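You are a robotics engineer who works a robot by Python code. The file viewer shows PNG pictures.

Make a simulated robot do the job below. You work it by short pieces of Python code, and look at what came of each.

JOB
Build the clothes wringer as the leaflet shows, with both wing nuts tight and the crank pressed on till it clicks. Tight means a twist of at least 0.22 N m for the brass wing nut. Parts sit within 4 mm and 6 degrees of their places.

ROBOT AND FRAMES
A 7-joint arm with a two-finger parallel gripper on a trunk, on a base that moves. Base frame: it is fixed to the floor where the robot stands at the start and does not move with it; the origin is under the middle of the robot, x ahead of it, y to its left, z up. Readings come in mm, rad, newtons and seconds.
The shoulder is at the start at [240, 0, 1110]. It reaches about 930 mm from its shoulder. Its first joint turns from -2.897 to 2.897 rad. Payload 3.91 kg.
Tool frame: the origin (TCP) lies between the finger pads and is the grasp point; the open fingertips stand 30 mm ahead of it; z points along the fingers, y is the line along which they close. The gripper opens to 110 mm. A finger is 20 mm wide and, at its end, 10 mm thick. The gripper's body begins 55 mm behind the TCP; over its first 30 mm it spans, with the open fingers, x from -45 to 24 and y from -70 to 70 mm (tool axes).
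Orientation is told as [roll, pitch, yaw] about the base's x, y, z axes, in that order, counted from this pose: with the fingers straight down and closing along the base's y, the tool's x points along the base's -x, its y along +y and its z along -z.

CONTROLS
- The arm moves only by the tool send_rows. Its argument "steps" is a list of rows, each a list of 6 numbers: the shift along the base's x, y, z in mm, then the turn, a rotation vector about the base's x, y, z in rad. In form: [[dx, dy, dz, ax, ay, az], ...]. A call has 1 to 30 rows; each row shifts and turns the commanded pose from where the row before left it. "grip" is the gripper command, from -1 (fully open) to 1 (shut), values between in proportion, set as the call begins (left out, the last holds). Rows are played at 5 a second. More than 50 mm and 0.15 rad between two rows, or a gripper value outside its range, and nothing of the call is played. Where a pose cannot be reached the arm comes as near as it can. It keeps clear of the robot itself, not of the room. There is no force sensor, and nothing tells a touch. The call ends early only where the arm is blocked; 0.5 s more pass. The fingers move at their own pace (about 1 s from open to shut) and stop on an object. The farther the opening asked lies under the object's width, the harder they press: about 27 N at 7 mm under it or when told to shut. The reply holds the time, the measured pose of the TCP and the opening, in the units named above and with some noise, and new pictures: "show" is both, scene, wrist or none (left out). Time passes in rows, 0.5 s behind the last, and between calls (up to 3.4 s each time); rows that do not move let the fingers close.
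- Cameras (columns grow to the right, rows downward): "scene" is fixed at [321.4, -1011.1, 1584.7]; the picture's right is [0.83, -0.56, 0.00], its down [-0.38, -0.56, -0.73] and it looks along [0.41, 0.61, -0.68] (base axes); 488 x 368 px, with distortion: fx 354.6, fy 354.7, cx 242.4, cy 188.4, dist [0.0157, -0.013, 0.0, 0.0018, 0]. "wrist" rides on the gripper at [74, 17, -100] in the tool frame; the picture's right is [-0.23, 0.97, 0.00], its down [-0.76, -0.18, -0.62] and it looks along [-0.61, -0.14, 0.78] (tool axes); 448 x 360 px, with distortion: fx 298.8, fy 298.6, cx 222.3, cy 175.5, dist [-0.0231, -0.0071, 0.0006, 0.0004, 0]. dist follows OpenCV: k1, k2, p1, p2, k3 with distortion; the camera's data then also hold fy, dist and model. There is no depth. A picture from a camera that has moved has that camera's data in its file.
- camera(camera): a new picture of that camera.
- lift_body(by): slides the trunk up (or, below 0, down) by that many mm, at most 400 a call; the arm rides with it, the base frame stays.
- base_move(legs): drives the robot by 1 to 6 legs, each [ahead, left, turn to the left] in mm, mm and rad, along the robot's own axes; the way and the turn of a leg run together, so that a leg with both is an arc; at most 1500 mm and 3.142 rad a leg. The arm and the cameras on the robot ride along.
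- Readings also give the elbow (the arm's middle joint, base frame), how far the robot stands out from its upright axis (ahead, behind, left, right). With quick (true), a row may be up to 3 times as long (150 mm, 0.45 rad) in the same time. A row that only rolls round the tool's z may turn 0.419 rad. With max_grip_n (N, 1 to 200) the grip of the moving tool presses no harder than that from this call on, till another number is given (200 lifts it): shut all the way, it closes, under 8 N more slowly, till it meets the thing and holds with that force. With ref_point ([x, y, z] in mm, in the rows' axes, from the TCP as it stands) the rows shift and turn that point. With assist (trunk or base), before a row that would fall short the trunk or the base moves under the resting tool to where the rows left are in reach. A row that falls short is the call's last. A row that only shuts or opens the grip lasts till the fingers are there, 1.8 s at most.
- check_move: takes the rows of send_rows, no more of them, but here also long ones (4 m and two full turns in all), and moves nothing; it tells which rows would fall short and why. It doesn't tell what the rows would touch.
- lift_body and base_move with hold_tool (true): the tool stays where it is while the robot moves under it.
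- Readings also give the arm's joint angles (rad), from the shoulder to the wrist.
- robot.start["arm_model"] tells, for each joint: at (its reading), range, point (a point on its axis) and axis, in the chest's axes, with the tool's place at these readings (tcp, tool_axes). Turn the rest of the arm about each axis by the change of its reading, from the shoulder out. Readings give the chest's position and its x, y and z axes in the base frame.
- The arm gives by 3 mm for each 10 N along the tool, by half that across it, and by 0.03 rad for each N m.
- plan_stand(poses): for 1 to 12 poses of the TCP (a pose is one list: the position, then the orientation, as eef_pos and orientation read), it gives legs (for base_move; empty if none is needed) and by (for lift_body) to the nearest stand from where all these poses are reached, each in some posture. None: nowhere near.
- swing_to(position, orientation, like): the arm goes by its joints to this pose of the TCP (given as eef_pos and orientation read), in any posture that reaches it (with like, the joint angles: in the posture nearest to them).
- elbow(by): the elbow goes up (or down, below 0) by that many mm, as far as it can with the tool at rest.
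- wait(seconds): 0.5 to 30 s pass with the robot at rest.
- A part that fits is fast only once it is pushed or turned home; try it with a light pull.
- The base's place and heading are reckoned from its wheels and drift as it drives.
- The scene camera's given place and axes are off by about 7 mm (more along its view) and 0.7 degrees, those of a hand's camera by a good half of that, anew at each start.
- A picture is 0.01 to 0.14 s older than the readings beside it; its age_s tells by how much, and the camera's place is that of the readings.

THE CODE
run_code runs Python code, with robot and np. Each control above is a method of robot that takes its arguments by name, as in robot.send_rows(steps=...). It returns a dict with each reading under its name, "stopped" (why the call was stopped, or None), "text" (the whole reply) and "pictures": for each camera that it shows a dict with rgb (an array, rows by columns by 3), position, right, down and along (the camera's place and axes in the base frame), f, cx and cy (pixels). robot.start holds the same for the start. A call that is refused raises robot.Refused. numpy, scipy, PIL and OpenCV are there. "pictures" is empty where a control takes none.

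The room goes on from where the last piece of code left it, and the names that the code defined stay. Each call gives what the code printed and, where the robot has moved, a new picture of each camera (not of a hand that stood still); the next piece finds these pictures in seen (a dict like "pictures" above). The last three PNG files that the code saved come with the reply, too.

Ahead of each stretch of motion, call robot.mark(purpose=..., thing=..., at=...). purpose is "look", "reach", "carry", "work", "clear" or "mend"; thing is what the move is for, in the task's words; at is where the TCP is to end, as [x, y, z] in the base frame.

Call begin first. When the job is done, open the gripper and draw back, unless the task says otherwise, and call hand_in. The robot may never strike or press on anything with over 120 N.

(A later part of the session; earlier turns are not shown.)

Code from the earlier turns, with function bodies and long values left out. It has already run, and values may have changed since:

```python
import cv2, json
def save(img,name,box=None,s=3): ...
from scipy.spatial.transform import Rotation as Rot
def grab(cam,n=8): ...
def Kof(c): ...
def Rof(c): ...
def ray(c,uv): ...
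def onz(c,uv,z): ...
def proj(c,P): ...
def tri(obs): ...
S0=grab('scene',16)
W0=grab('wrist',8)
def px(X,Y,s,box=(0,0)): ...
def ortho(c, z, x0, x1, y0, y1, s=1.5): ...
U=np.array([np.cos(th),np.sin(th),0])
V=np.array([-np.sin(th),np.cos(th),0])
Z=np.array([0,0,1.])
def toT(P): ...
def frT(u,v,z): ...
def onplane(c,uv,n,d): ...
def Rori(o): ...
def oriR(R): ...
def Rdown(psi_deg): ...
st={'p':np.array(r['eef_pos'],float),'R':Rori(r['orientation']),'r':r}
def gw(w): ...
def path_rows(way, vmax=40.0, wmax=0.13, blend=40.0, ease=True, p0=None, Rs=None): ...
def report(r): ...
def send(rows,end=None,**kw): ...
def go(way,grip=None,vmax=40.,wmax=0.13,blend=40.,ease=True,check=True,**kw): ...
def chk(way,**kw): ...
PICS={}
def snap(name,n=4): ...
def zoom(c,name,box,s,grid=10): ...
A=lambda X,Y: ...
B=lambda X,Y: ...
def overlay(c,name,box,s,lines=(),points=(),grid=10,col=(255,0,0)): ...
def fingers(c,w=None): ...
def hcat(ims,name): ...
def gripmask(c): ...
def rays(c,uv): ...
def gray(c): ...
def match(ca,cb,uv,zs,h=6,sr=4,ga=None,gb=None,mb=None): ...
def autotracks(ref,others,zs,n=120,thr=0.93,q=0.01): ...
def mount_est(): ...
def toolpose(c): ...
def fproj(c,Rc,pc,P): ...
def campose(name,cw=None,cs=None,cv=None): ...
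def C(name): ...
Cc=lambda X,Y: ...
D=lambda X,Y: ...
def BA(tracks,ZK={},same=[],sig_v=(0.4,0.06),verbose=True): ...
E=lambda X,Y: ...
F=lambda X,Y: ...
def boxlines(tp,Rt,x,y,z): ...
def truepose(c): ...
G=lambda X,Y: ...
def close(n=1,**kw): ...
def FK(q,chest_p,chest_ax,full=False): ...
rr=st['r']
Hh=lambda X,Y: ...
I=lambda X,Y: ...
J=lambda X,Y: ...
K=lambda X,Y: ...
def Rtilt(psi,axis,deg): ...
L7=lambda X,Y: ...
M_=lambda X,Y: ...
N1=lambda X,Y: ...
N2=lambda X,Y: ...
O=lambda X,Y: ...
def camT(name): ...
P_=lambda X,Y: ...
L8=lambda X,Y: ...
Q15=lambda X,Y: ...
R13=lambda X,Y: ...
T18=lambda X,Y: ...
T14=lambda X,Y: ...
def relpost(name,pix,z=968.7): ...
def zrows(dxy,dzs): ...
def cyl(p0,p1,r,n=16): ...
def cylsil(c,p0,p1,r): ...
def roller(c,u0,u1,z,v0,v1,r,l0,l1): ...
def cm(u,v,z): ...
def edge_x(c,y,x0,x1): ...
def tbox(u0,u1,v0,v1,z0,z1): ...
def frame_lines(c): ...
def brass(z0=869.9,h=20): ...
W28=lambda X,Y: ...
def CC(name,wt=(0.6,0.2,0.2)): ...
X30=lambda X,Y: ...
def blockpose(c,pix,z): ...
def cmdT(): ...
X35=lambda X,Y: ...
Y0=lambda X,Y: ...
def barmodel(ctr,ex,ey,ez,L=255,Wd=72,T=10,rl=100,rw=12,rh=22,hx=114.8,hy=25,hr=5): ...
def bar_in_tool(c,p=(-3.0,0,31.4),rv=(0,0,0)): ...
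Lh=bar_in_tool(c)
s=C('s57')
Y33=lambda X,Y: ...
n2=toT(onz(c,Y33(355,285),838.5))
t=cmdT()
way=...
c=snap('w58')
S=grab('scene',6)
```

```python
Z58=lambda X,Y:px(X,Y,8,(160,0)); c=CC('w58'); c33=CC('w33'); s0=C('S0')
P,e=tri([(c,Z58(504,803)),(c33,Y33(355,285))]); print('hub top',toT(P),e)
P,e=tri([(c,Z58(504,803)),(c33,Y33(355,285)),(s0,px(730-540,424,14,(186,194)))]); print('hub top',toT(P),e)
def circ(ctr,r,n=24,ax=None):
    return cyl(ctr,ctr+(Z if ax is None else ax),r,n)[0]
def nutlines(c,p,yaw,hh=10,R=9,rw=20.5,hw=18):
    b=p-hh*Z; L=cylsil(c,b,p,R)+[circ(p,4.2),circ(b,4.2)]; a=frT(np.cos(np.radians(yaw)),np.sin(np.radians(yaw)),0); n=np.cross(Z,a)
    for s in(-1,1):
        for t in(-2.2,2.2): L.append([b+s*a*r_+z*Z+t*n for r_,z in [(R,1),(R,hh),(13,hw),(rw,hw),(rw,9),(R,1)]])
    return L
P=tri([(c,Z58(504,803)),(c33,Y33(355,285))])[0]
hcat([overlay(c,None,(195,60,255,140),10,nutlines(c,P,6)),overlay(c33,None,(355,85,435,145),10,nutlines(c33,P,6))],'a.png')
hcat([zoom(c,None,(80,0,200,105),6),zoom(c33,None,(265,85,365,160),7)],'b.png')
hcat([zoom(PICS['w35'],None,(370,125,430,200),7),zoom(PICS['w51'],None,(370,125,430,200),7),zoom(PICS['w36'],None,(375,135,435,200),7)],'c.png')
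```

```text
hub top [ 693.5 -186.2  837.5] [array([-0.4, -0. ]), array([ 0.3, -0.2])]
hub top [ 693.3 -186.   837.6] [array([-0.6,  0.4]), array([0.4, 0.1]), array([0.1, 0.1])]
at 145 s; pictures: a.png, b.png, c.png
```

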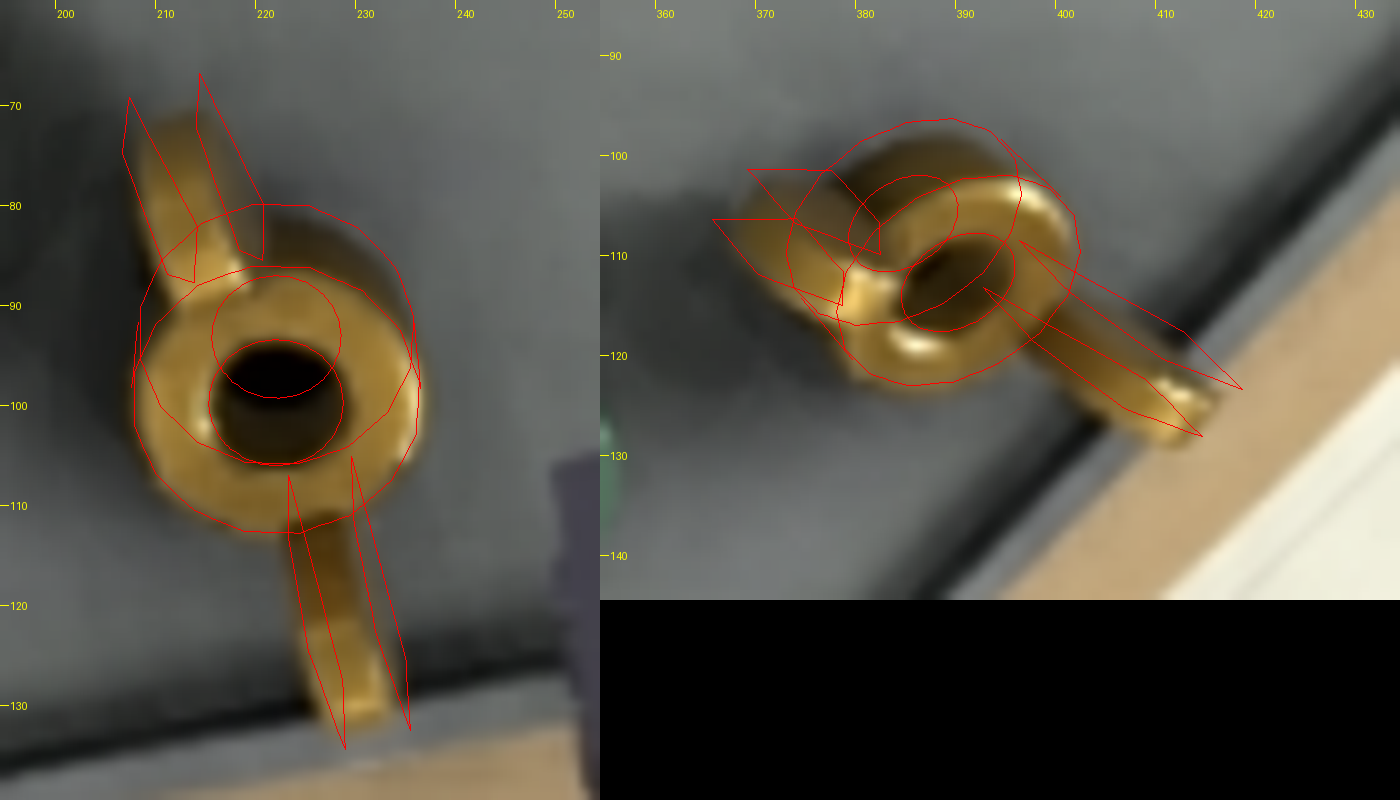

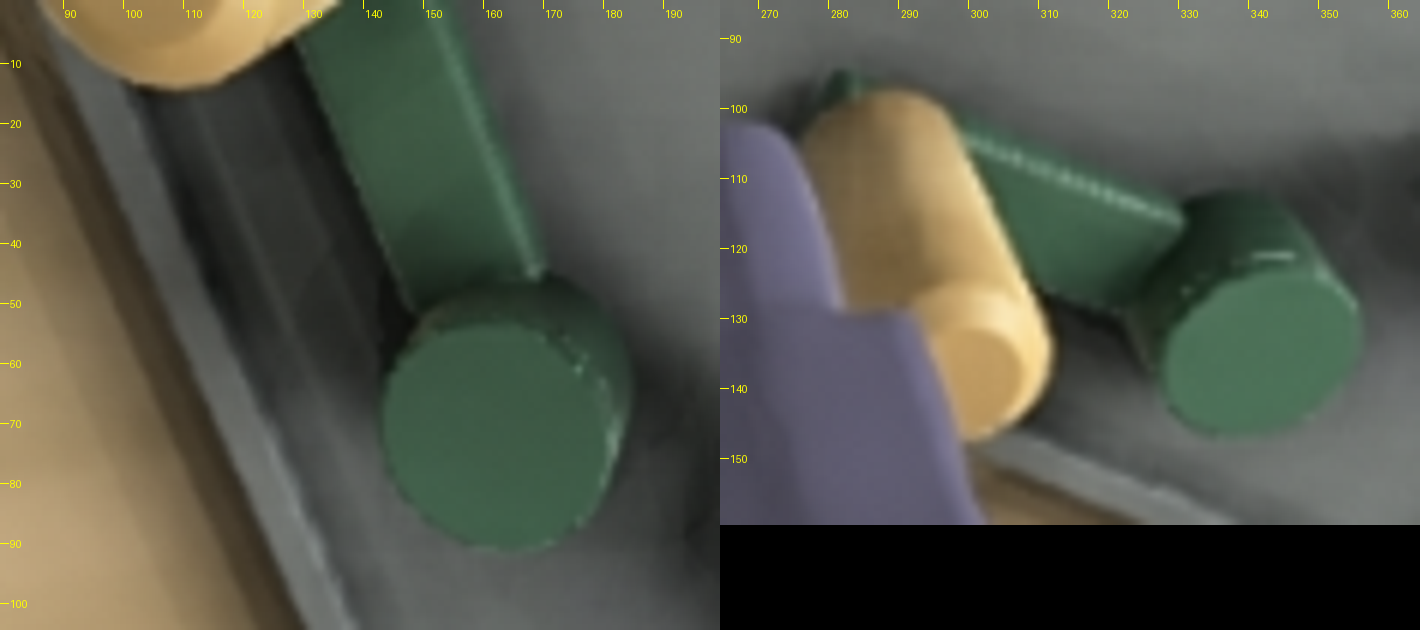

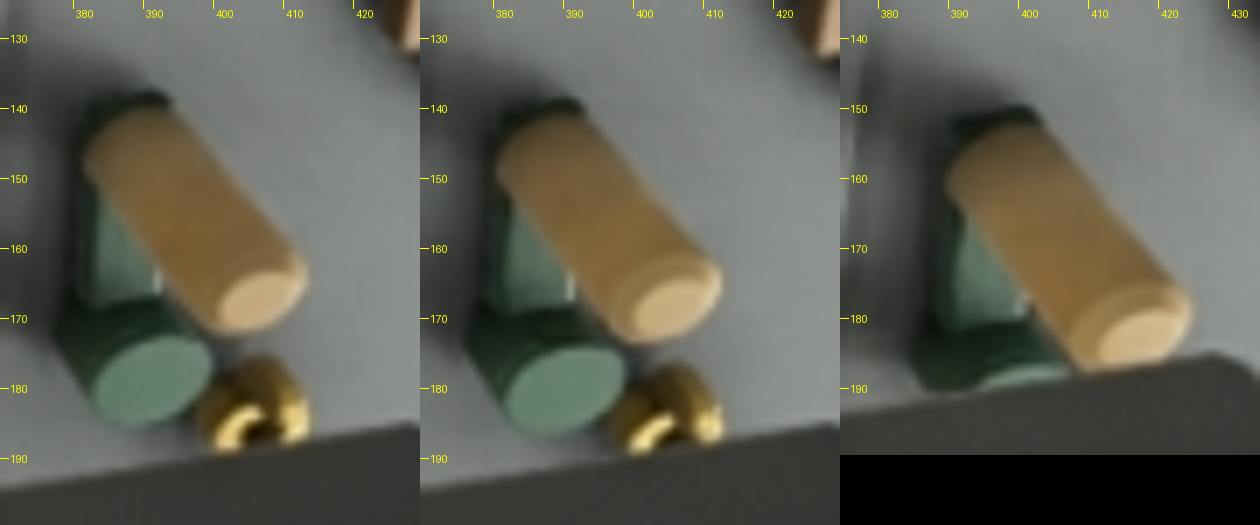

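```python
d=toT(onz(c,Z58(504,803),837.5))-toT(c['tcp']); print(d); t=cmdT()
go([((t[0]+d[0],t[1]+d[1],880),Rdown(186)),((t[0]+d[0],t[1]+d[1],856.6),None)],vmax=14,blend=6)
close(1)
c=snap('w59',2); truepose(c); a=zoom(c,None,(170,70,280,180),6)
robot.mark(purpose="carry",thing="wing nut",at=[float(x) for x in frT(959.2,249.5,1020)])
send(zrows((0,0),[8,14,10]))
c=snap('w60',3); truepose(c); hcat([a,zoom(c,None,(170,70,280,180),6)],'a.png')
```

```text
[ -0.8  -0.8 -67.7]
t 145.9 TCP(T) [ 692.1 -186.2  858.5] err(T) [-2.4  1.3  1.9] roterr [0.06, 0.01, 0.01] w 31.5 stop None q [-0.871, 1.768, 1.815, 2.436, 1.627, 1.264, -1.665] elbow [ 653.   154.8 1177.3]
t 146.6 TCP(T) [ 692.1 -186.2  858.4] err(T) [-2.4  1.3  1.8] roterr [0.06, 0.01, 0.01] w 17.0 stop None q [-0.871, 1.768, 1.815, 2.436, 1.628, 1.264, -1.665] elbow [ 651.2  154.4 1173.3]
true TCP [ 692.7 -187.1  859.6] minus cmd [-1.8  0.4  3. ] rot [0.07, -0.02, 0.08]
t 147.8 TCP(T) [ 693.3 -186.   892. ] err(T) [-1.2  1.6  3.4] roterr [0.06, 0.01, 0.01] w 17.0 stop None q [-0.897, 1.812, 1.717, 2.445, 1.525, 1.295, -1.639] elbow [ 641.4  158.5 1194.1]
true TCP [ 693.  -186.3  890.5] minus cmd [-1.5  1.2  1.9] rot [0.1, 0.0, 0.12]
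at 148 s; pictures: scene, wrist, a.png
```

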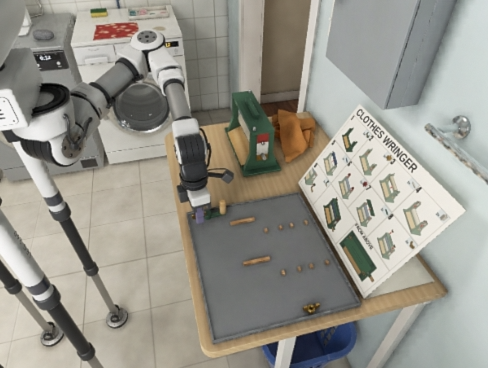

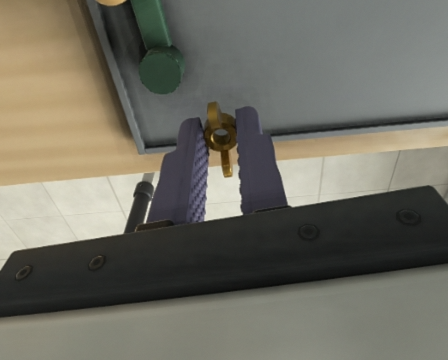

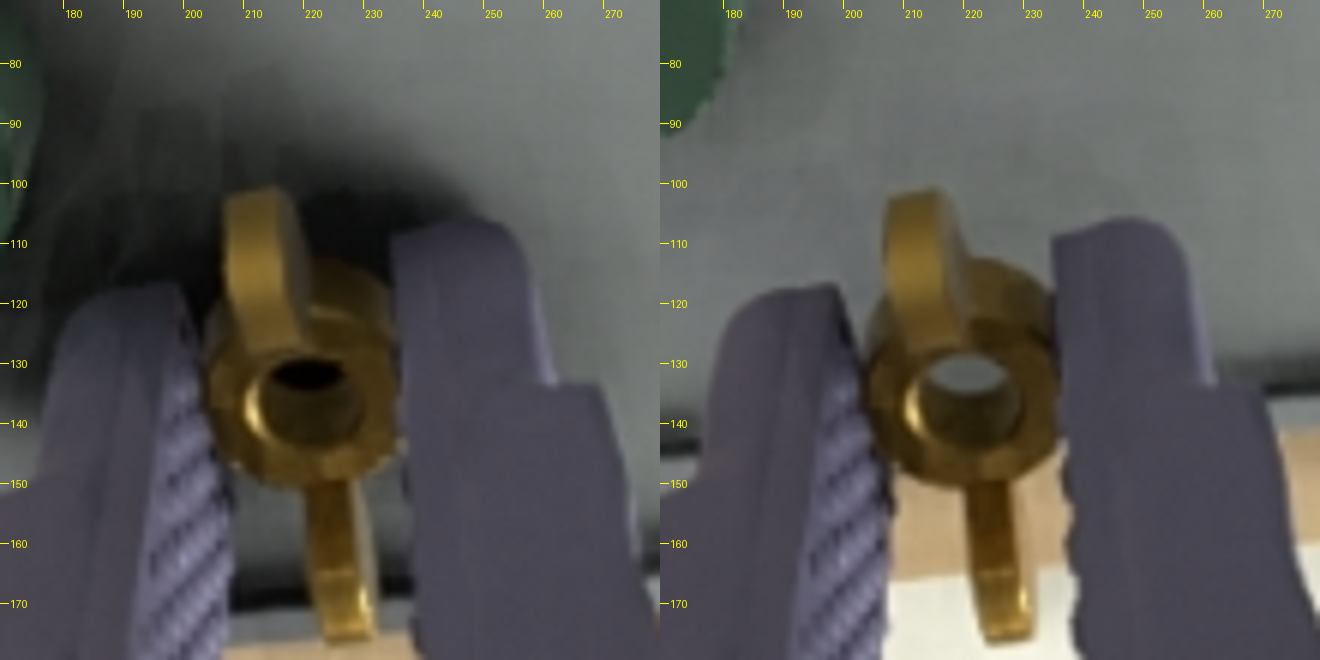

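```python
def intool(c,uv,zt):
    d=c['Rt'].T@ray(c,uv); o=c['Rt'].T@(c['position']-c['tcp']); return o+d*(zt-o[2])/d[2]
c=CC('w60'); Y60=lambda X,Y:px(X-660,Y,6,(170,70))
print([intool(c,Y60(968,400),z) for z in (20,21,22)])
t=cmdT()
way=[((t[0]+10,t[1]+15,985),Rdown(210)),(cm(860,120,1075),Rdown(290)),(cm(959.2,249.5,1085),Rdown(338)),(cm(959.2,249.5,1068),Rdown(343))]
chk(way,wmax=0.148)
go(way,blend=40,vmax=42,wmax=0.148)
c=snap('w61',4); truepose(c); zoom(c,'a.png',(160,50,290,190),7); print(st['r']['text'])
```

```text
[array([ 2. ,  0.6, 20. ]), array([ 1.5,  0.5, 21. ]), array([ 0.9,  0.3, 22. ])]
20 every row is in reach
t 152.2 TCP(T) [ 958.2  251.  1068.3] err(T) [-1.9  2.1  1.9] roterr [0.14, -0.34, 0.01] w 17.0 stop None q [-1.023, 1.894, 1.674, 0.915, 1.255, 1.682, -2.747] elbow [ 606.5  179.8 1221.1]
true TCP [ 958.4  250.  1068.9] minus cmd [-1.7  1.1  2.5] rot [0.23, -0.34, 0.06]
t: 152.2
eef_pos: [987.2, -81.4, 1068.3]
orientation: [0.004, -0.005, -0.635]
width: 17.0
joint angles: [-1.023, 1.894, 1.674, 0.915, 1.255, 1.682, -2.747]
elbow: [631.8, -31.8, 1221.1]
joints allow a turn about the tool's z of: [5.76, -0.175]
trunk travel left (down, up): [-625.0, 57.0]
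robot x, y, heading: [115.5, -135.0, -0.348]
stands out: [847.0, 340.0, 406.0, 340.0]
chest position: [248.2, -184.4, 1109.5]
chest axes: [[0.9406, -0.3395, 0.0001], [0.3395, 0.9406, 0.0], [-0.0001, 0.0001, 1.0]]
at 152 s; pictures: scene, wrist, a.png
```

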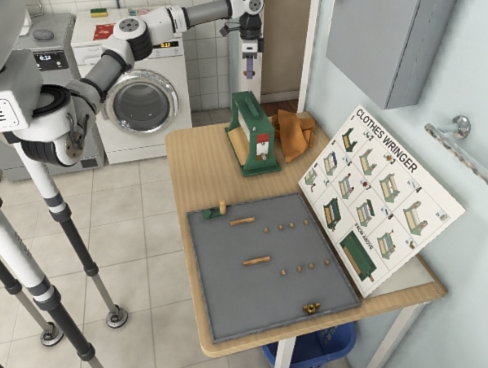

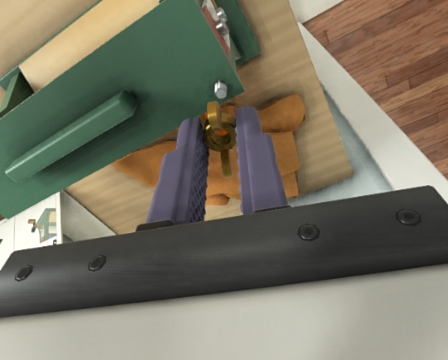

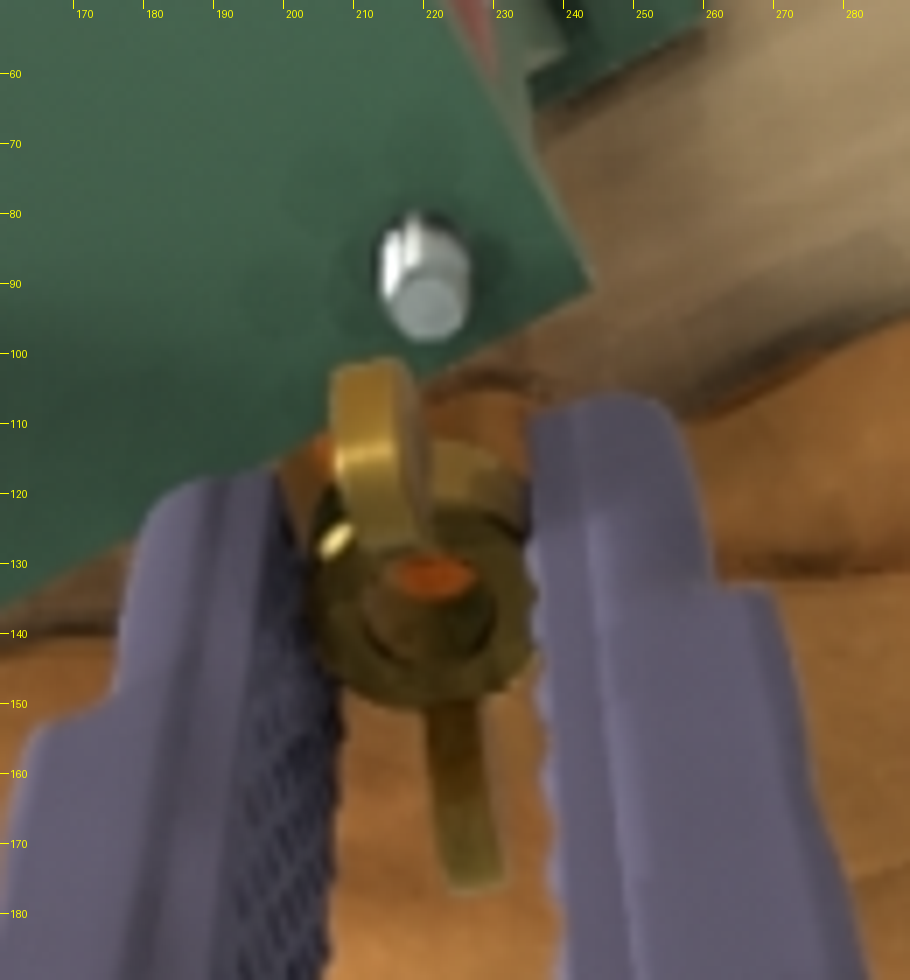

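```python
c=CC('w61'); Y61=lambda X,Y:px(X,Y,7,(160,50)); t=toT(c['tcp'])
nb=intool(c,Y61(428,601),21.3); print('nut in tool',nb)
nw=toT(c['tcp']+c['Rt']@np.array([nb[0],nb[1],31])); print('nut bottom',nw)
for z in (987.5,988.5,990): print(z,toT(onz(c,Y61(429,306),z)))
print('bar corner',[toT(onz(c,Y61(596,288),z)) for z in (978.7,980.5)])
print(toT(tri([(c,Y61(429,306)),(CC('w18'),T18(339,475)),(CC('w44'),X35(345,465))])[0]))
print(toT(tri([(c,Y61(429,306)),(CC('w32'),R13(310,790))])[0]))
```

```text
nut in tool [ 1.8  0.4 21.3]
nut bottom [ 957.5  250.9 1037.2]
987.5 [960.8 249.  987.5]
988.5 [960.4 249.2 988.5]
990 [959.8 249.5 990. ]
bar corner [array([970.6, 262.2, 978.7]), array([969.9, 262.4, 980.5])]
[959.8 248.9 989.5]
[960.2 248.7 988.5]
at 152 s; pictures: none, as the robot has not moved
```

```python
t=cmdT(); print(t)
send(zrows((2.3,-1.4),[-12,-18,-12,-5,-3.5]))
c=snap('w62',4); truepose(c); zoom(c,'a.png',(170,80,280,190),8)
S=grab('scene',6);S.pop('all');PICS['s62']=S; zoom(S,'b.png',(230,65,270,105),16)
```

```text
[ 960.1  248.9 1066.4]
t 153.7 TCP(T) [ 961.   248.7 1017.7] err(T) [-1.4  1.2  1.8] roterr [0.21, -0.3, -0.1] w 17.0 stop None q [-1.047, 1.834, 1.702, 0.984, 1.283, 1.606, -2.777] elbow [ 601.3  189.9 1196.4]
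true TCP [ 961.8  248.8 1018.8] minus cmd [-0.6  1.3  2.9] rot [0.21, -0.4, -0.15]
at 154 s; pictures: scene, wrist, a.png, b.png
```

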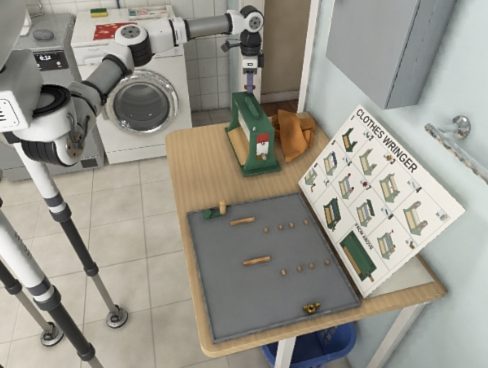

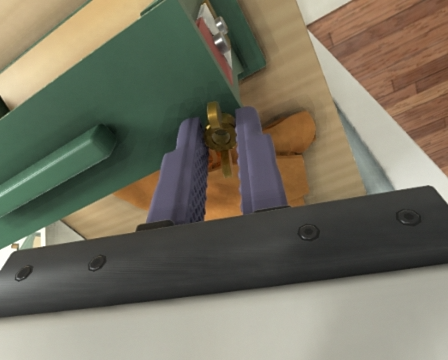

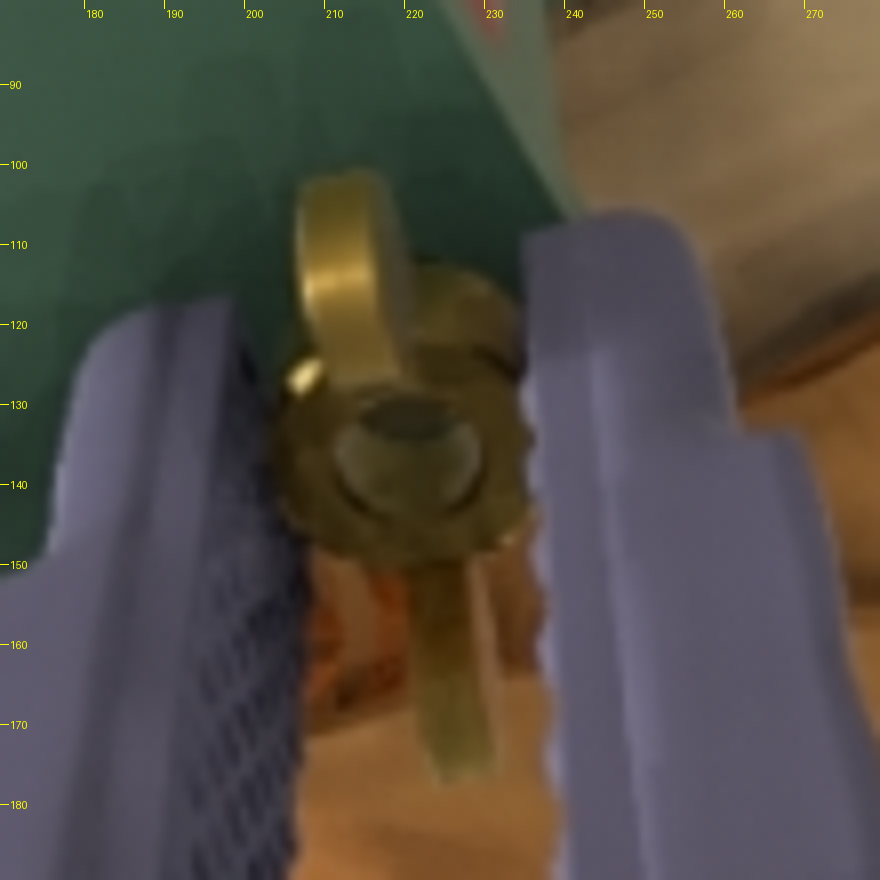

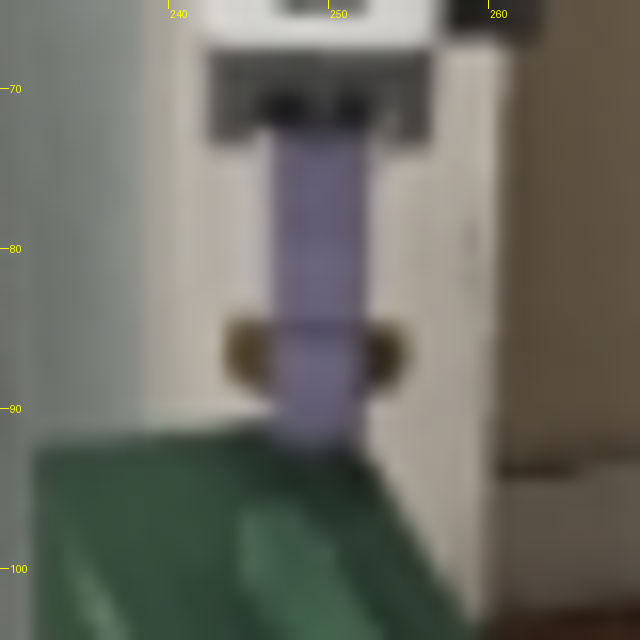

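```python
CH=np.array([248.7,-184.2,1110.3]); CHA=rr['chest axes']
def fk(r=None):
    r=st['r'] if r is None else r
    p,R=FK(r['joint angles'],CH,CHA); e=toT(p-st['p']); print('FK',toT(p),'minus cmd',e,'rot',np.round(toT(np.degrees(Rot.from_matrix(R@st['R'].T).as_rotvec())),2).tolist()); return p,R
fk()
send(zrows((0,0),[-1.5,-1.5])); fk()
c=snap('w63',3); truepose(c); hcat([zoom(PICS['w62'],None,(180,90,270,190),7),zoom(c,None,(180,90,270,190),7)],'a.png')
def shift(n1,n2,box):
    a=gray(PICS[n1])[box[1]:box[3],box[0]:box[2]]; b=gray(PICS[n2]); m=8
    res=cv2.matchTemplate(b[box[1]-m:box[3]+m,box[0]-m:box[2]+m],a,cv2.TM_CCOEFF_NORMED); _,mx,_,(x,y)=cv2.minMaxLoc(res)
    if 0<x<2*m and 0<y<2*m:
        f=lambda l,c_,r_:(l-r_)/(2*(l-2*c_+r_)); return np.round([x-m+f(*res[y,x-1:x+2]),y-m+f(*res[y-1:y+2,x]),mx],2).tolist()
    return x-m,y-m,mx
print(shift('w62','w63',(85,115,125,165)))
```

```text
FK [ 959.7  249.4 1018.6] minus cmd [-2.7  1.9  2.7] rot [0.2, -0.2, -0.07]
t 154.4 TCP(T) [ 960.3  248.6 1015.5] err(T) [-2.1  1.1  2.6] roterr [0.15, -0.29, -0.1] w 17.0 stop None q [-1.047, 1.833, 1.703, 0.986, 1.283, 1.602, -2.779] elbow [ 605.   190.5 1195.3]
FK [ 960.3  248.9 1017.5] minus cmd [-2.1  1.4  4.6] rot [0.19, -0.32, -0.05]
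true TCP [ 961.5  249.4 1017.1] minus cmd [-0.9  1.9  4.2] rot [0.22, -0.3, -0.06]
[-1.06, 2.63, 0.99]
at 154 s; pictures: scene, wrist, a.png
```

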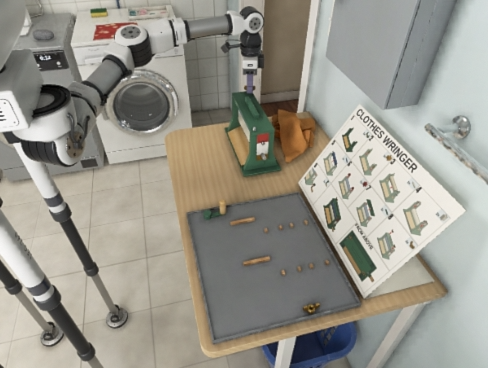

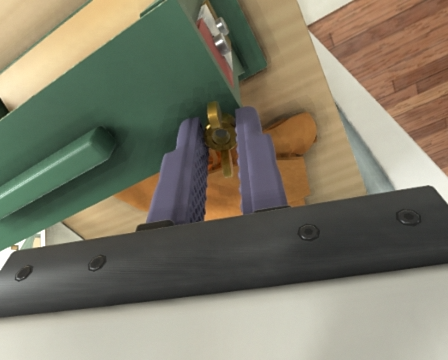

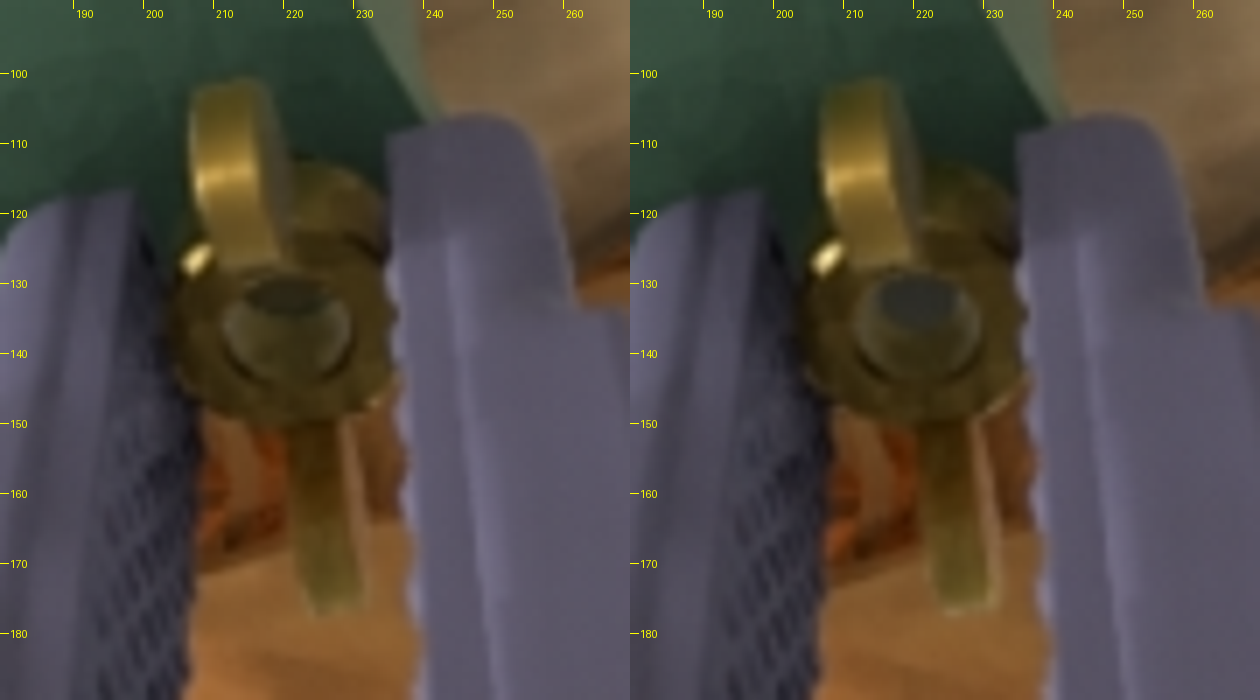

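```python
def turn_rows(ang,off_tool,dz,step):
    n=int(np.ceil(abs(ang)/step)); p=st['p'].copy(); R=st['R'].copy(); ax=p+R@np.array([off_tool[0],off_tool[1],0]); rows=[]
    zt=R[:,2]
    for i in range(n):
        rv=zt*ang/n; Rn=Rot.from_rotvec(rv).as_matrix()@R; ax=ax+np.array([0,0,dz/n]); pn=ax-Rn@np.array([off_tool[0],off_tool[1],0])
        rows.append([float(x) for x in np.concatenate([pn-p,rv])]); p,R=pn,Rn
    return rows
robot.mark(purpose="work",thing="wing nut",at=[float(x) for x in frT(959.5,249.3,1011)])
try:
    send(turn_rows(np.pi,(1.3,0.2),-0.8,0.32))
except robot.Refused as e:
    print('refused',e)
    send(turn_rows(np.pi,(1.3,0.2),-0.8,0.149))
fk(); c=snap('w64',3); truepose(c); hcat([zoom(PICS['w63'],None,(180,90,270,190),7),zoom(c,None,(180,90,270,190),7)],'a.png')
```

```text
t 156.9 TCP(T) [ 958.9  248.8 1014.2] err(T) [-1.1  0.2  2.1] roterr [-0.4, -0.12, -0.25] w 17.0 stop None q [-1.054, 1.758, 1.567, 0.983, 1.41, 1.676, 0.354] elbow [ 605.6  196.  1177.4]
FK [ 958.8  249.4 1016.1] minus cmd [-1.2  0.7  4. ] rot [-0.36, -0.1, -0.21]
true TCP [ 958.8  249.1 1016.1] minus cmd [-1.2  0.5  4. ] rot [-0.34, -0.25, -0.07]
at 157 s; pictures: scene, wrist, a.png
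```

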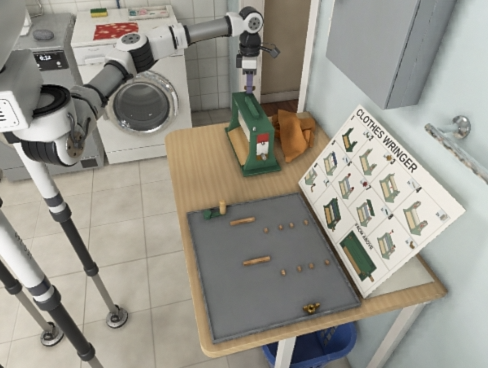

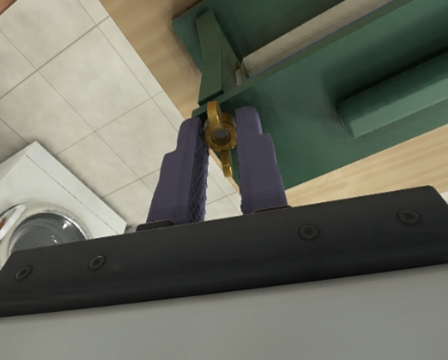

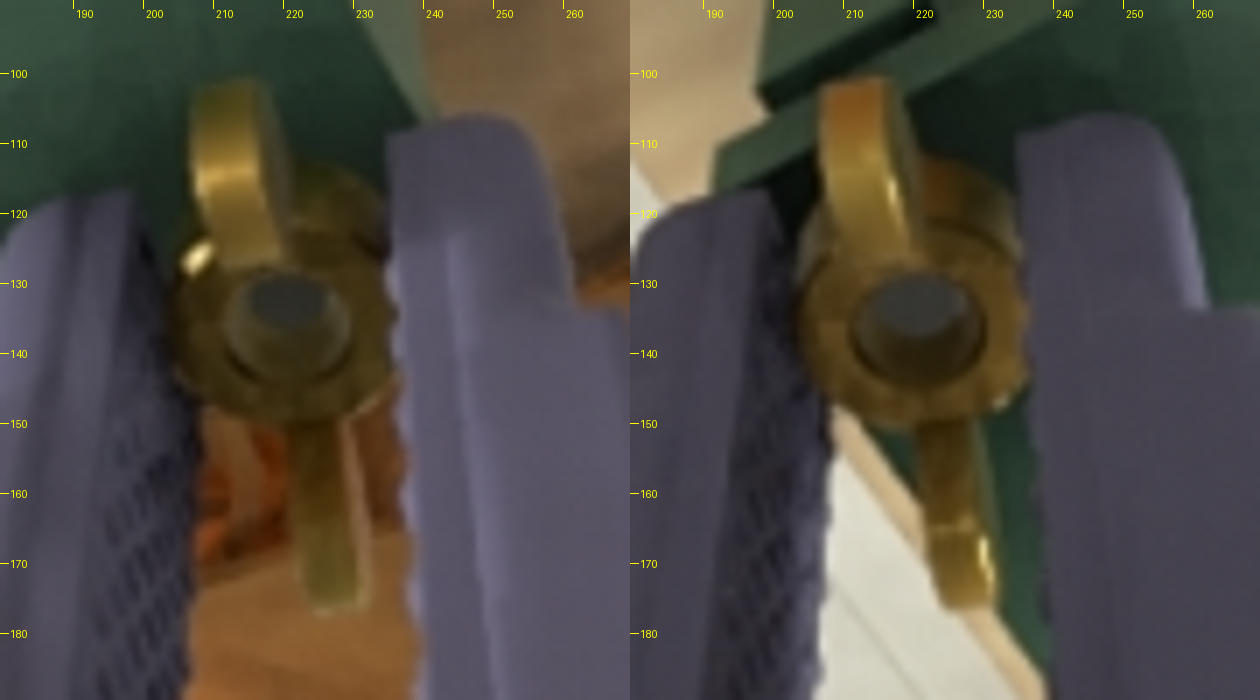

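```python
send(turn_rows(2.52,(1.3,0.2),-0.2,0.33))
fk(); c=snap('w65',3); truepose(c); hcat([zoom(PICS['w64'],None,(180,90,270,190),7),zoom(c,None,(180,90,270,190),7)],'a.png')
S=grab('scene',6);S.pop('all');PICS['s65']=S; zoom(S,'b.png',(218,65,290,180),9)
```

```text
t 158.9 TCP(T) [ 961.1  249.9 1013.5] err(T) [-1.4  1.6  1.6] roterr [-0.04, -0.07, 0.15] w 17.0 stop None q [-1.049, 1.726, 1.51, 0.981, 1.473, 1.705, 2.862] elbow [ 606.6  196.7 1164.6]
FK [ 960.2  249.  1015.3] minus cmd [-2.3  0.7  3.4] rot [-0.08, -0.13, 0.18]
true TCP [ 961.9  249.4 1014.6] minus cmd [-0.6  1.1  2.7] rot [-0.1, -0.25, 0.12]
at 159 s; pictures: scene, wrist, a.png, b.png
```

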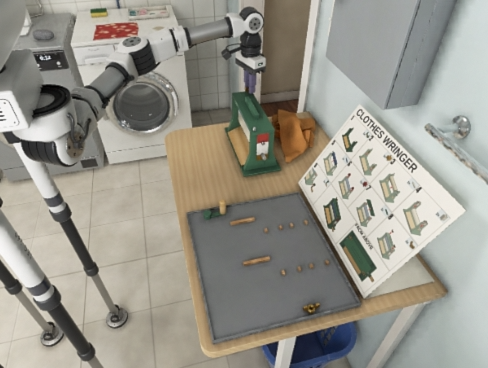

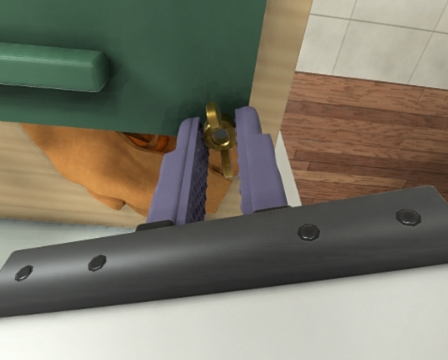

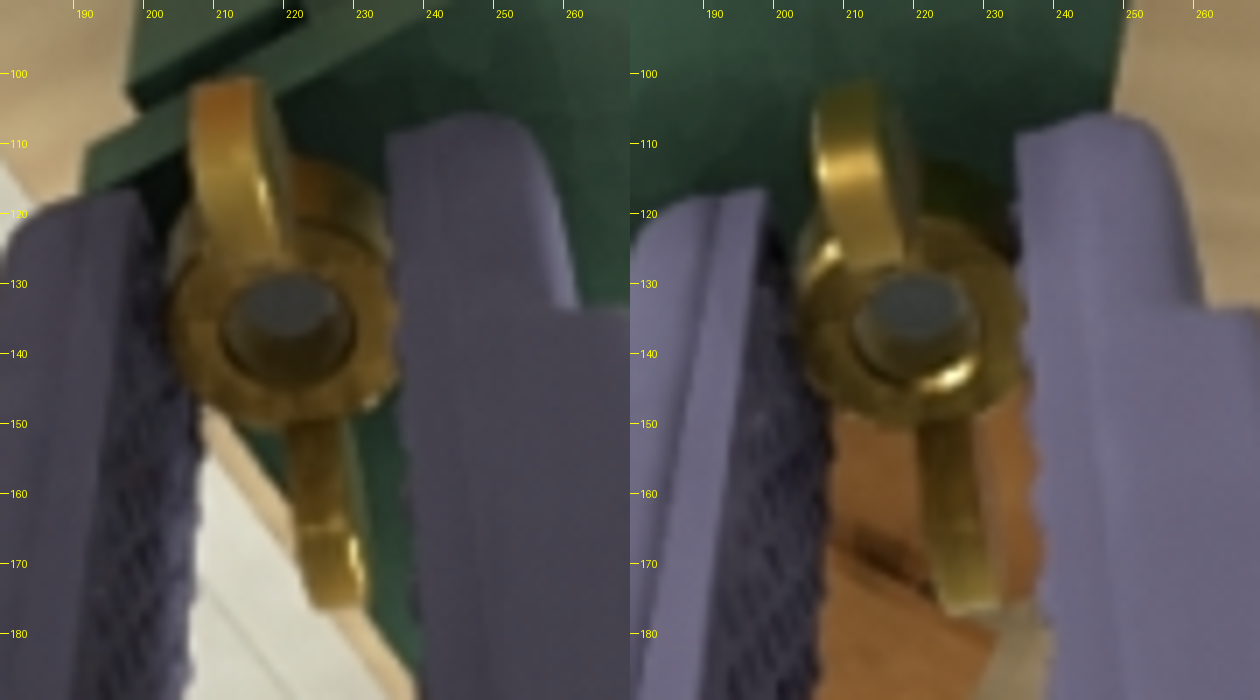

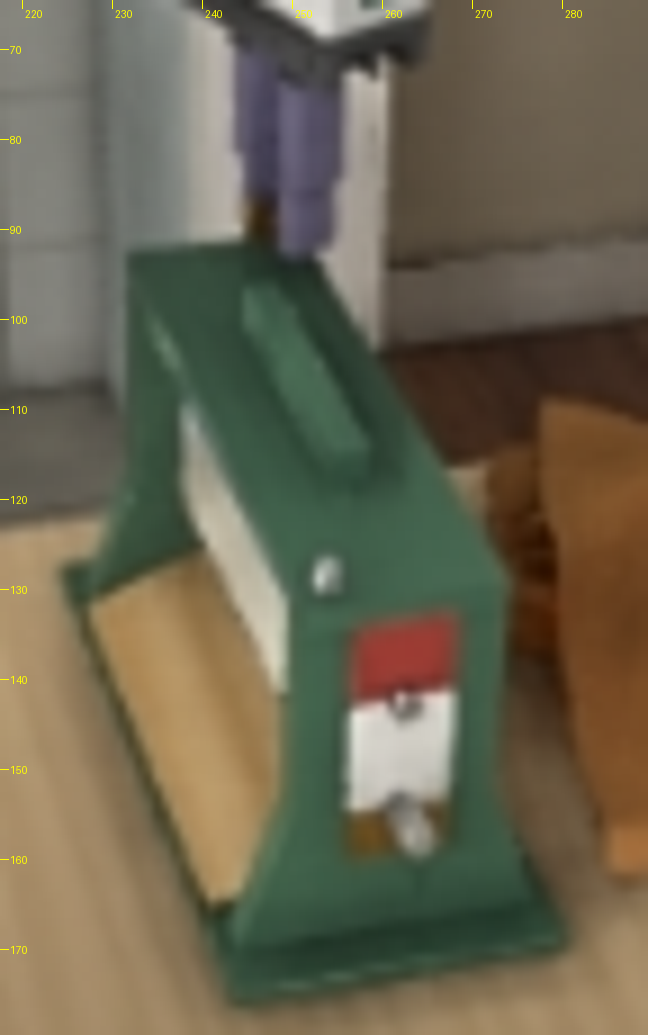

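```python
def rewind(ang,dz,off=(0,0),w=50):
    sh=st['R']@np.array([off[0],off[1],0])+np.array([0,0,dz])
    send([[float(x) for x in sh]+[0,0,0]],grip=gw(w))
    send(turn_rows(-ang,(0,0),0,0.41))
rewind(np.pi+0.03,1.3,(1.3,0.2))
c=snap('w66',2); a=zoom(c,None,(180,90,270,190),5)
close(1); c=snap('w67',2); b_=zoom(c,None,(180,90,270,190),5); fk()
send(turn_rows(np.pi,(0,0),-1.25,0.32)); fk()
c=snap('w68',3); truepose(c); hcat([a,b_,zoom(c,None,(180,90,270,190),5)],'a.png')
```

```text
t 159.6 TCP(T) [ 959.   249.8 1015.5] err(T) [-2.2  1.7  2.3] roterr [-0.04, -0.07, 0.15] w 49.8 stop None q [-1.052, 1.728, 1.508, 0.984, 1.473, 1.705, 2.862] elbow [ 607.5  195.8 1170.6]
t 161.7 TCP(T) [ 959.   249.4 1015.5] err(T) [-2.2  1.3  2.3] roterr [-0.01, -0.13, 0.07] w 49.8 stop None q [-1.052, 1.78, 1.609, 0.984, 1.374, 1.655, -0.3] elbow [ 604.1  195.9 1183.1]
t 162.9 TCP(T) [ 958.4  248.  1015. ] err(T) [-2.8 -0.1  1.8] roterr [-0.05, -0.02, 0.07] w 16.9 stop None q [-1.051, 1.78, 1.609, 0.983, 1.374, 1.655, -0.3] elbow [ 604.2  196.2 1182.5]
FK [ 959.5  249.  1015.8] minus cmd [-1.8  0.9  2.6] rot [-0.07, -0.0, 0.04]
t 165.4 TCP(T) [ 960.5  248.6 1014. ] err(T) [-0.7  0.6  2.1] roterr [-0.09, -0.09, -0.31] w 16.9 stop None q [-1.052, 1.731, 1.517, 0.986, 1.466, 1.702, 2.838] elbow [ 605.3  197.4 1166.5]
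FK [ 959.3  249.  1015.9] minus cmd [-1.9  1.   3.9] rot [0.01, -0.09, -0.27]
true TCP [ 960.4  250.9 1015.9] minus cmd [-0.8  2.8  4. ] rot [-0.02, -0.11, -0.3]
at 165 s; pictures: scene, wrist, a.png
```

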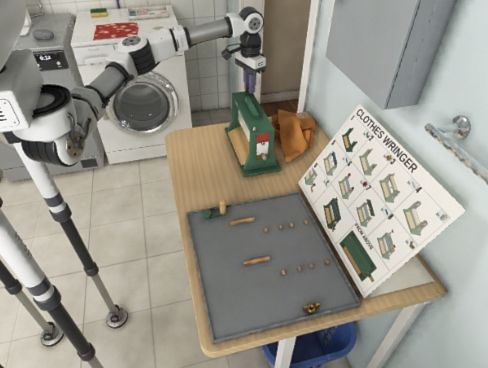

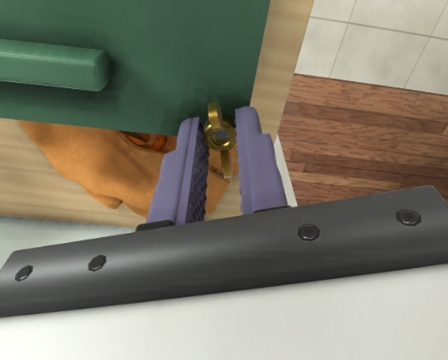

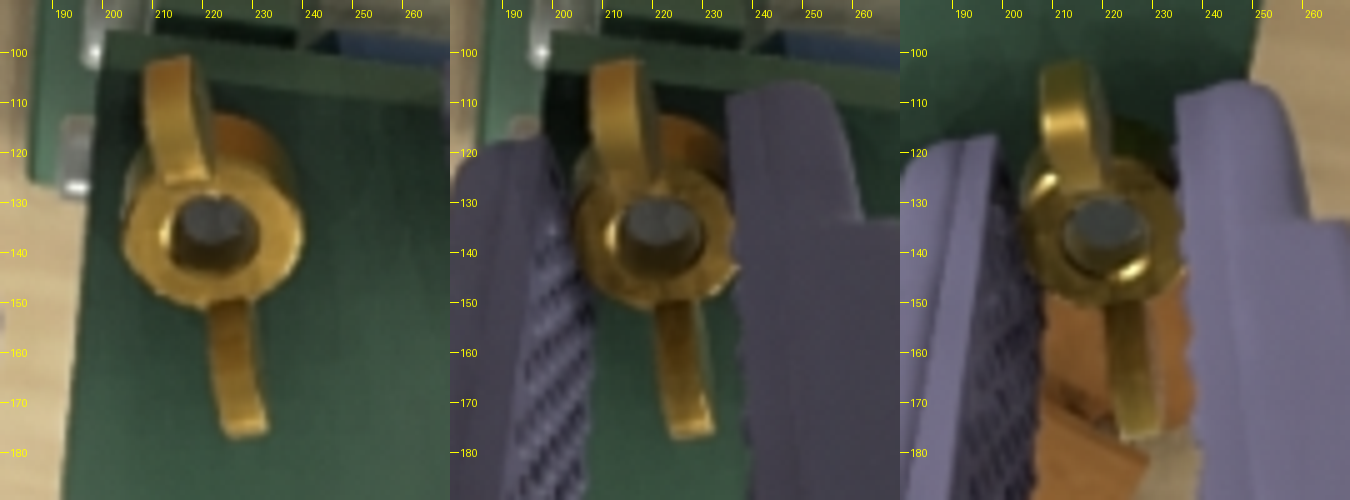

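```python
ims=[zoom(PICS[n],None,(205,122,237,152),10,5) for n in ['w63','w64','w65','w68']]; hcat(ims,'a.png')
print(shift('w65','w68',(70,40,125,100)),shift('w65','w68',(205,100,235,150)))
c=CC('w68'); Lb2=barmodel(frT(934.3,134.7,980.0),V,-U,Z,rl=120,rh=18,rw=14)
overlay(c,'b.png',(40,0,300,190),5,Lb2+cylsil(c,frT(959.3,249.4,980),frT(959.3,249.4,989.3),4))
```

```text
[1.92, -1.26, 0.99] [1.01, 0.11, 0.94]
at 165 s; pictures: a.png, b.png
```

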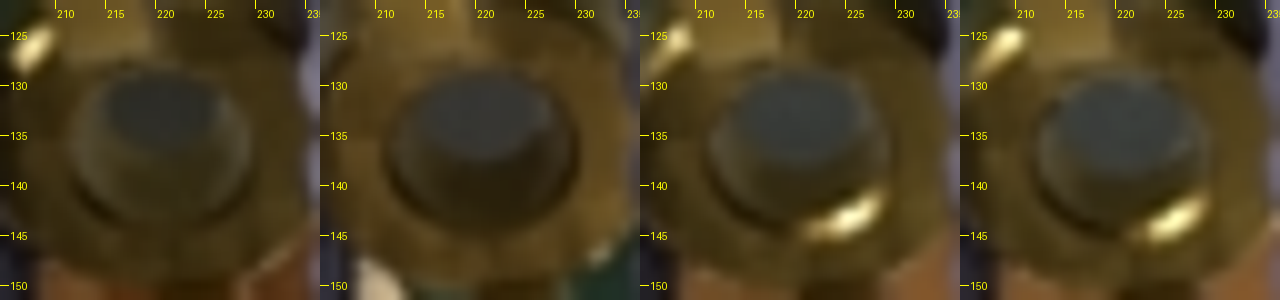

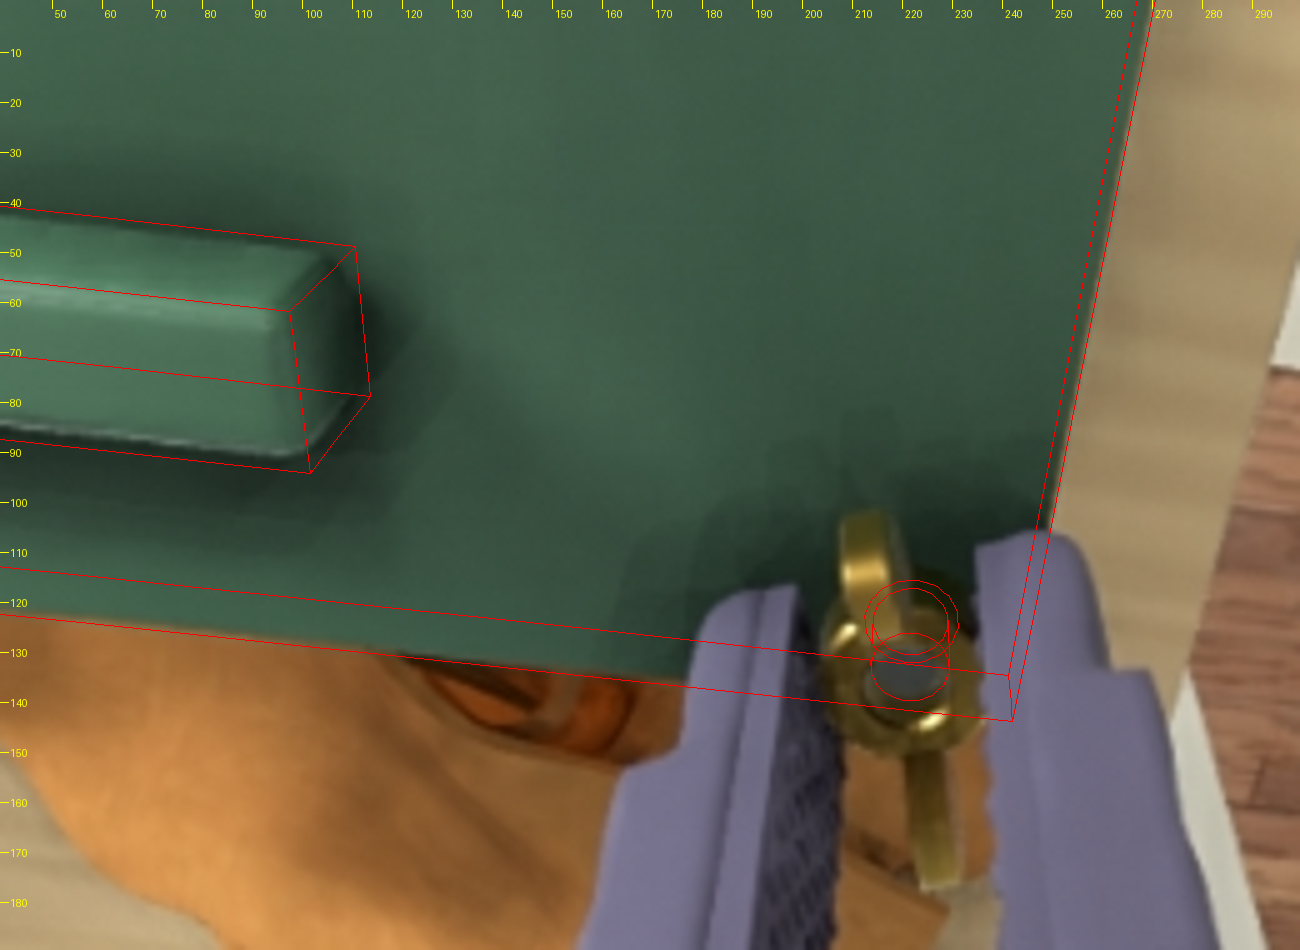

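```python
def wingang(name):
    c=CC(name); im=c['rgb'].astype(int); return None
def stroke(name,ang=np.pi,back=np.pi,dz_back=0.3,feed=-0.75):
    rewind(back,dz_back); close(1); snap(name+'a',2)
    send(turn_rows(ang,(0,0),feed,0.36)); fk(); snap(name+'b',3)
    return [zoom(PICS[name+k],None,(195,95,247,182),7) for k in 'ab']
ims=stroke('n1_3'); hcat(ims+[zoom(PICS['n1_3b'],None,(205,122,237,152),10,5)],'a.png')
```

```text
t 166.1 TCP(T) [ 958.   249.5 1013.8] err(T) [-3.2  1.5  1.6] roterr [-0.09, -0.09, -0.43] w 50.1 stop None q [-1.056, 1.731, 1.517, 0.991, 1.466, 1.702, 2.838] elbow [ 602.9  200.3 1170.1]
t 168.2 TCP(T) [ 960.1  249.6 1015.1] err(T) [-1.1  1.6  2.9] roterr [-0.19, 0.18, -0.05] w 50.1 stop None q [-1.047, 1.787, 1.621, 0.974, 1.361, 1.655, -0.293] elbow [ 604.5  192.8 1187. ]
t 169.2 TCP(T) [ 959.6  249.6 1015.6] err(T) [-1.6  1.5  3.4] roterr [-0.2, 0.05, -0.1] w 17.1 stop None q [-1.047, 1.785, 1.62, 0.974, 1.36, 1.655, -0.291] elbow [ 604.5  192.8 1187. ]
t 171.5 TCP(T) [ 958.9  249.6 1014.6] err(T) [-2.3  1.5  3.1] roterr [0.27, -0.39, -0.08] w 17.1 stop None q [-1.056, 1.735, 1.524, 0.993, 1.463, 1.693, 2.833] elbow [ 605.3  197.9 1166.6]
FK [ 959.3  249.7 1015.8] minus cmd [-1.9  1.7  4.3] rot [0.31, -0.34, -0.11]
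at 171 s; pictures: scene, wrist, a.png
```

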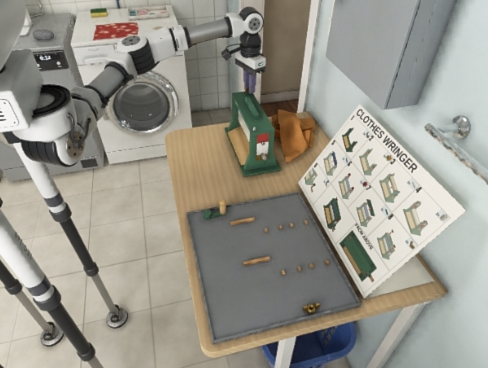

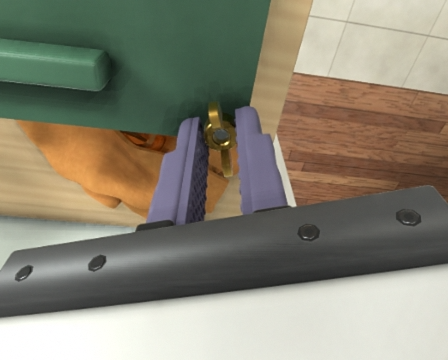

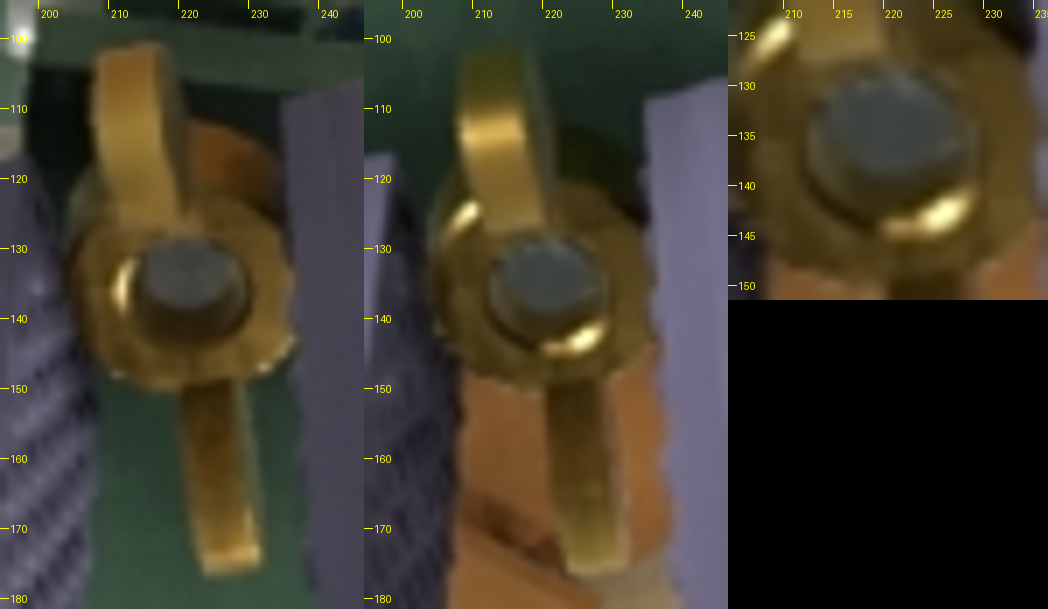

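```python
hcat([zoom(PICS['w66'],None,(180,85,260,160),9),zoom(PICS['w61'],None,(195,60,260,110),10)],'a.png')
hcat([zoom(PICS['w60'],None,(195,95,247,182),9),zoom(PICS['w58'],None,(198,65,246,137),11)],'b.png')
```

```text
at 171 s; pictures: a.png, b.png
```

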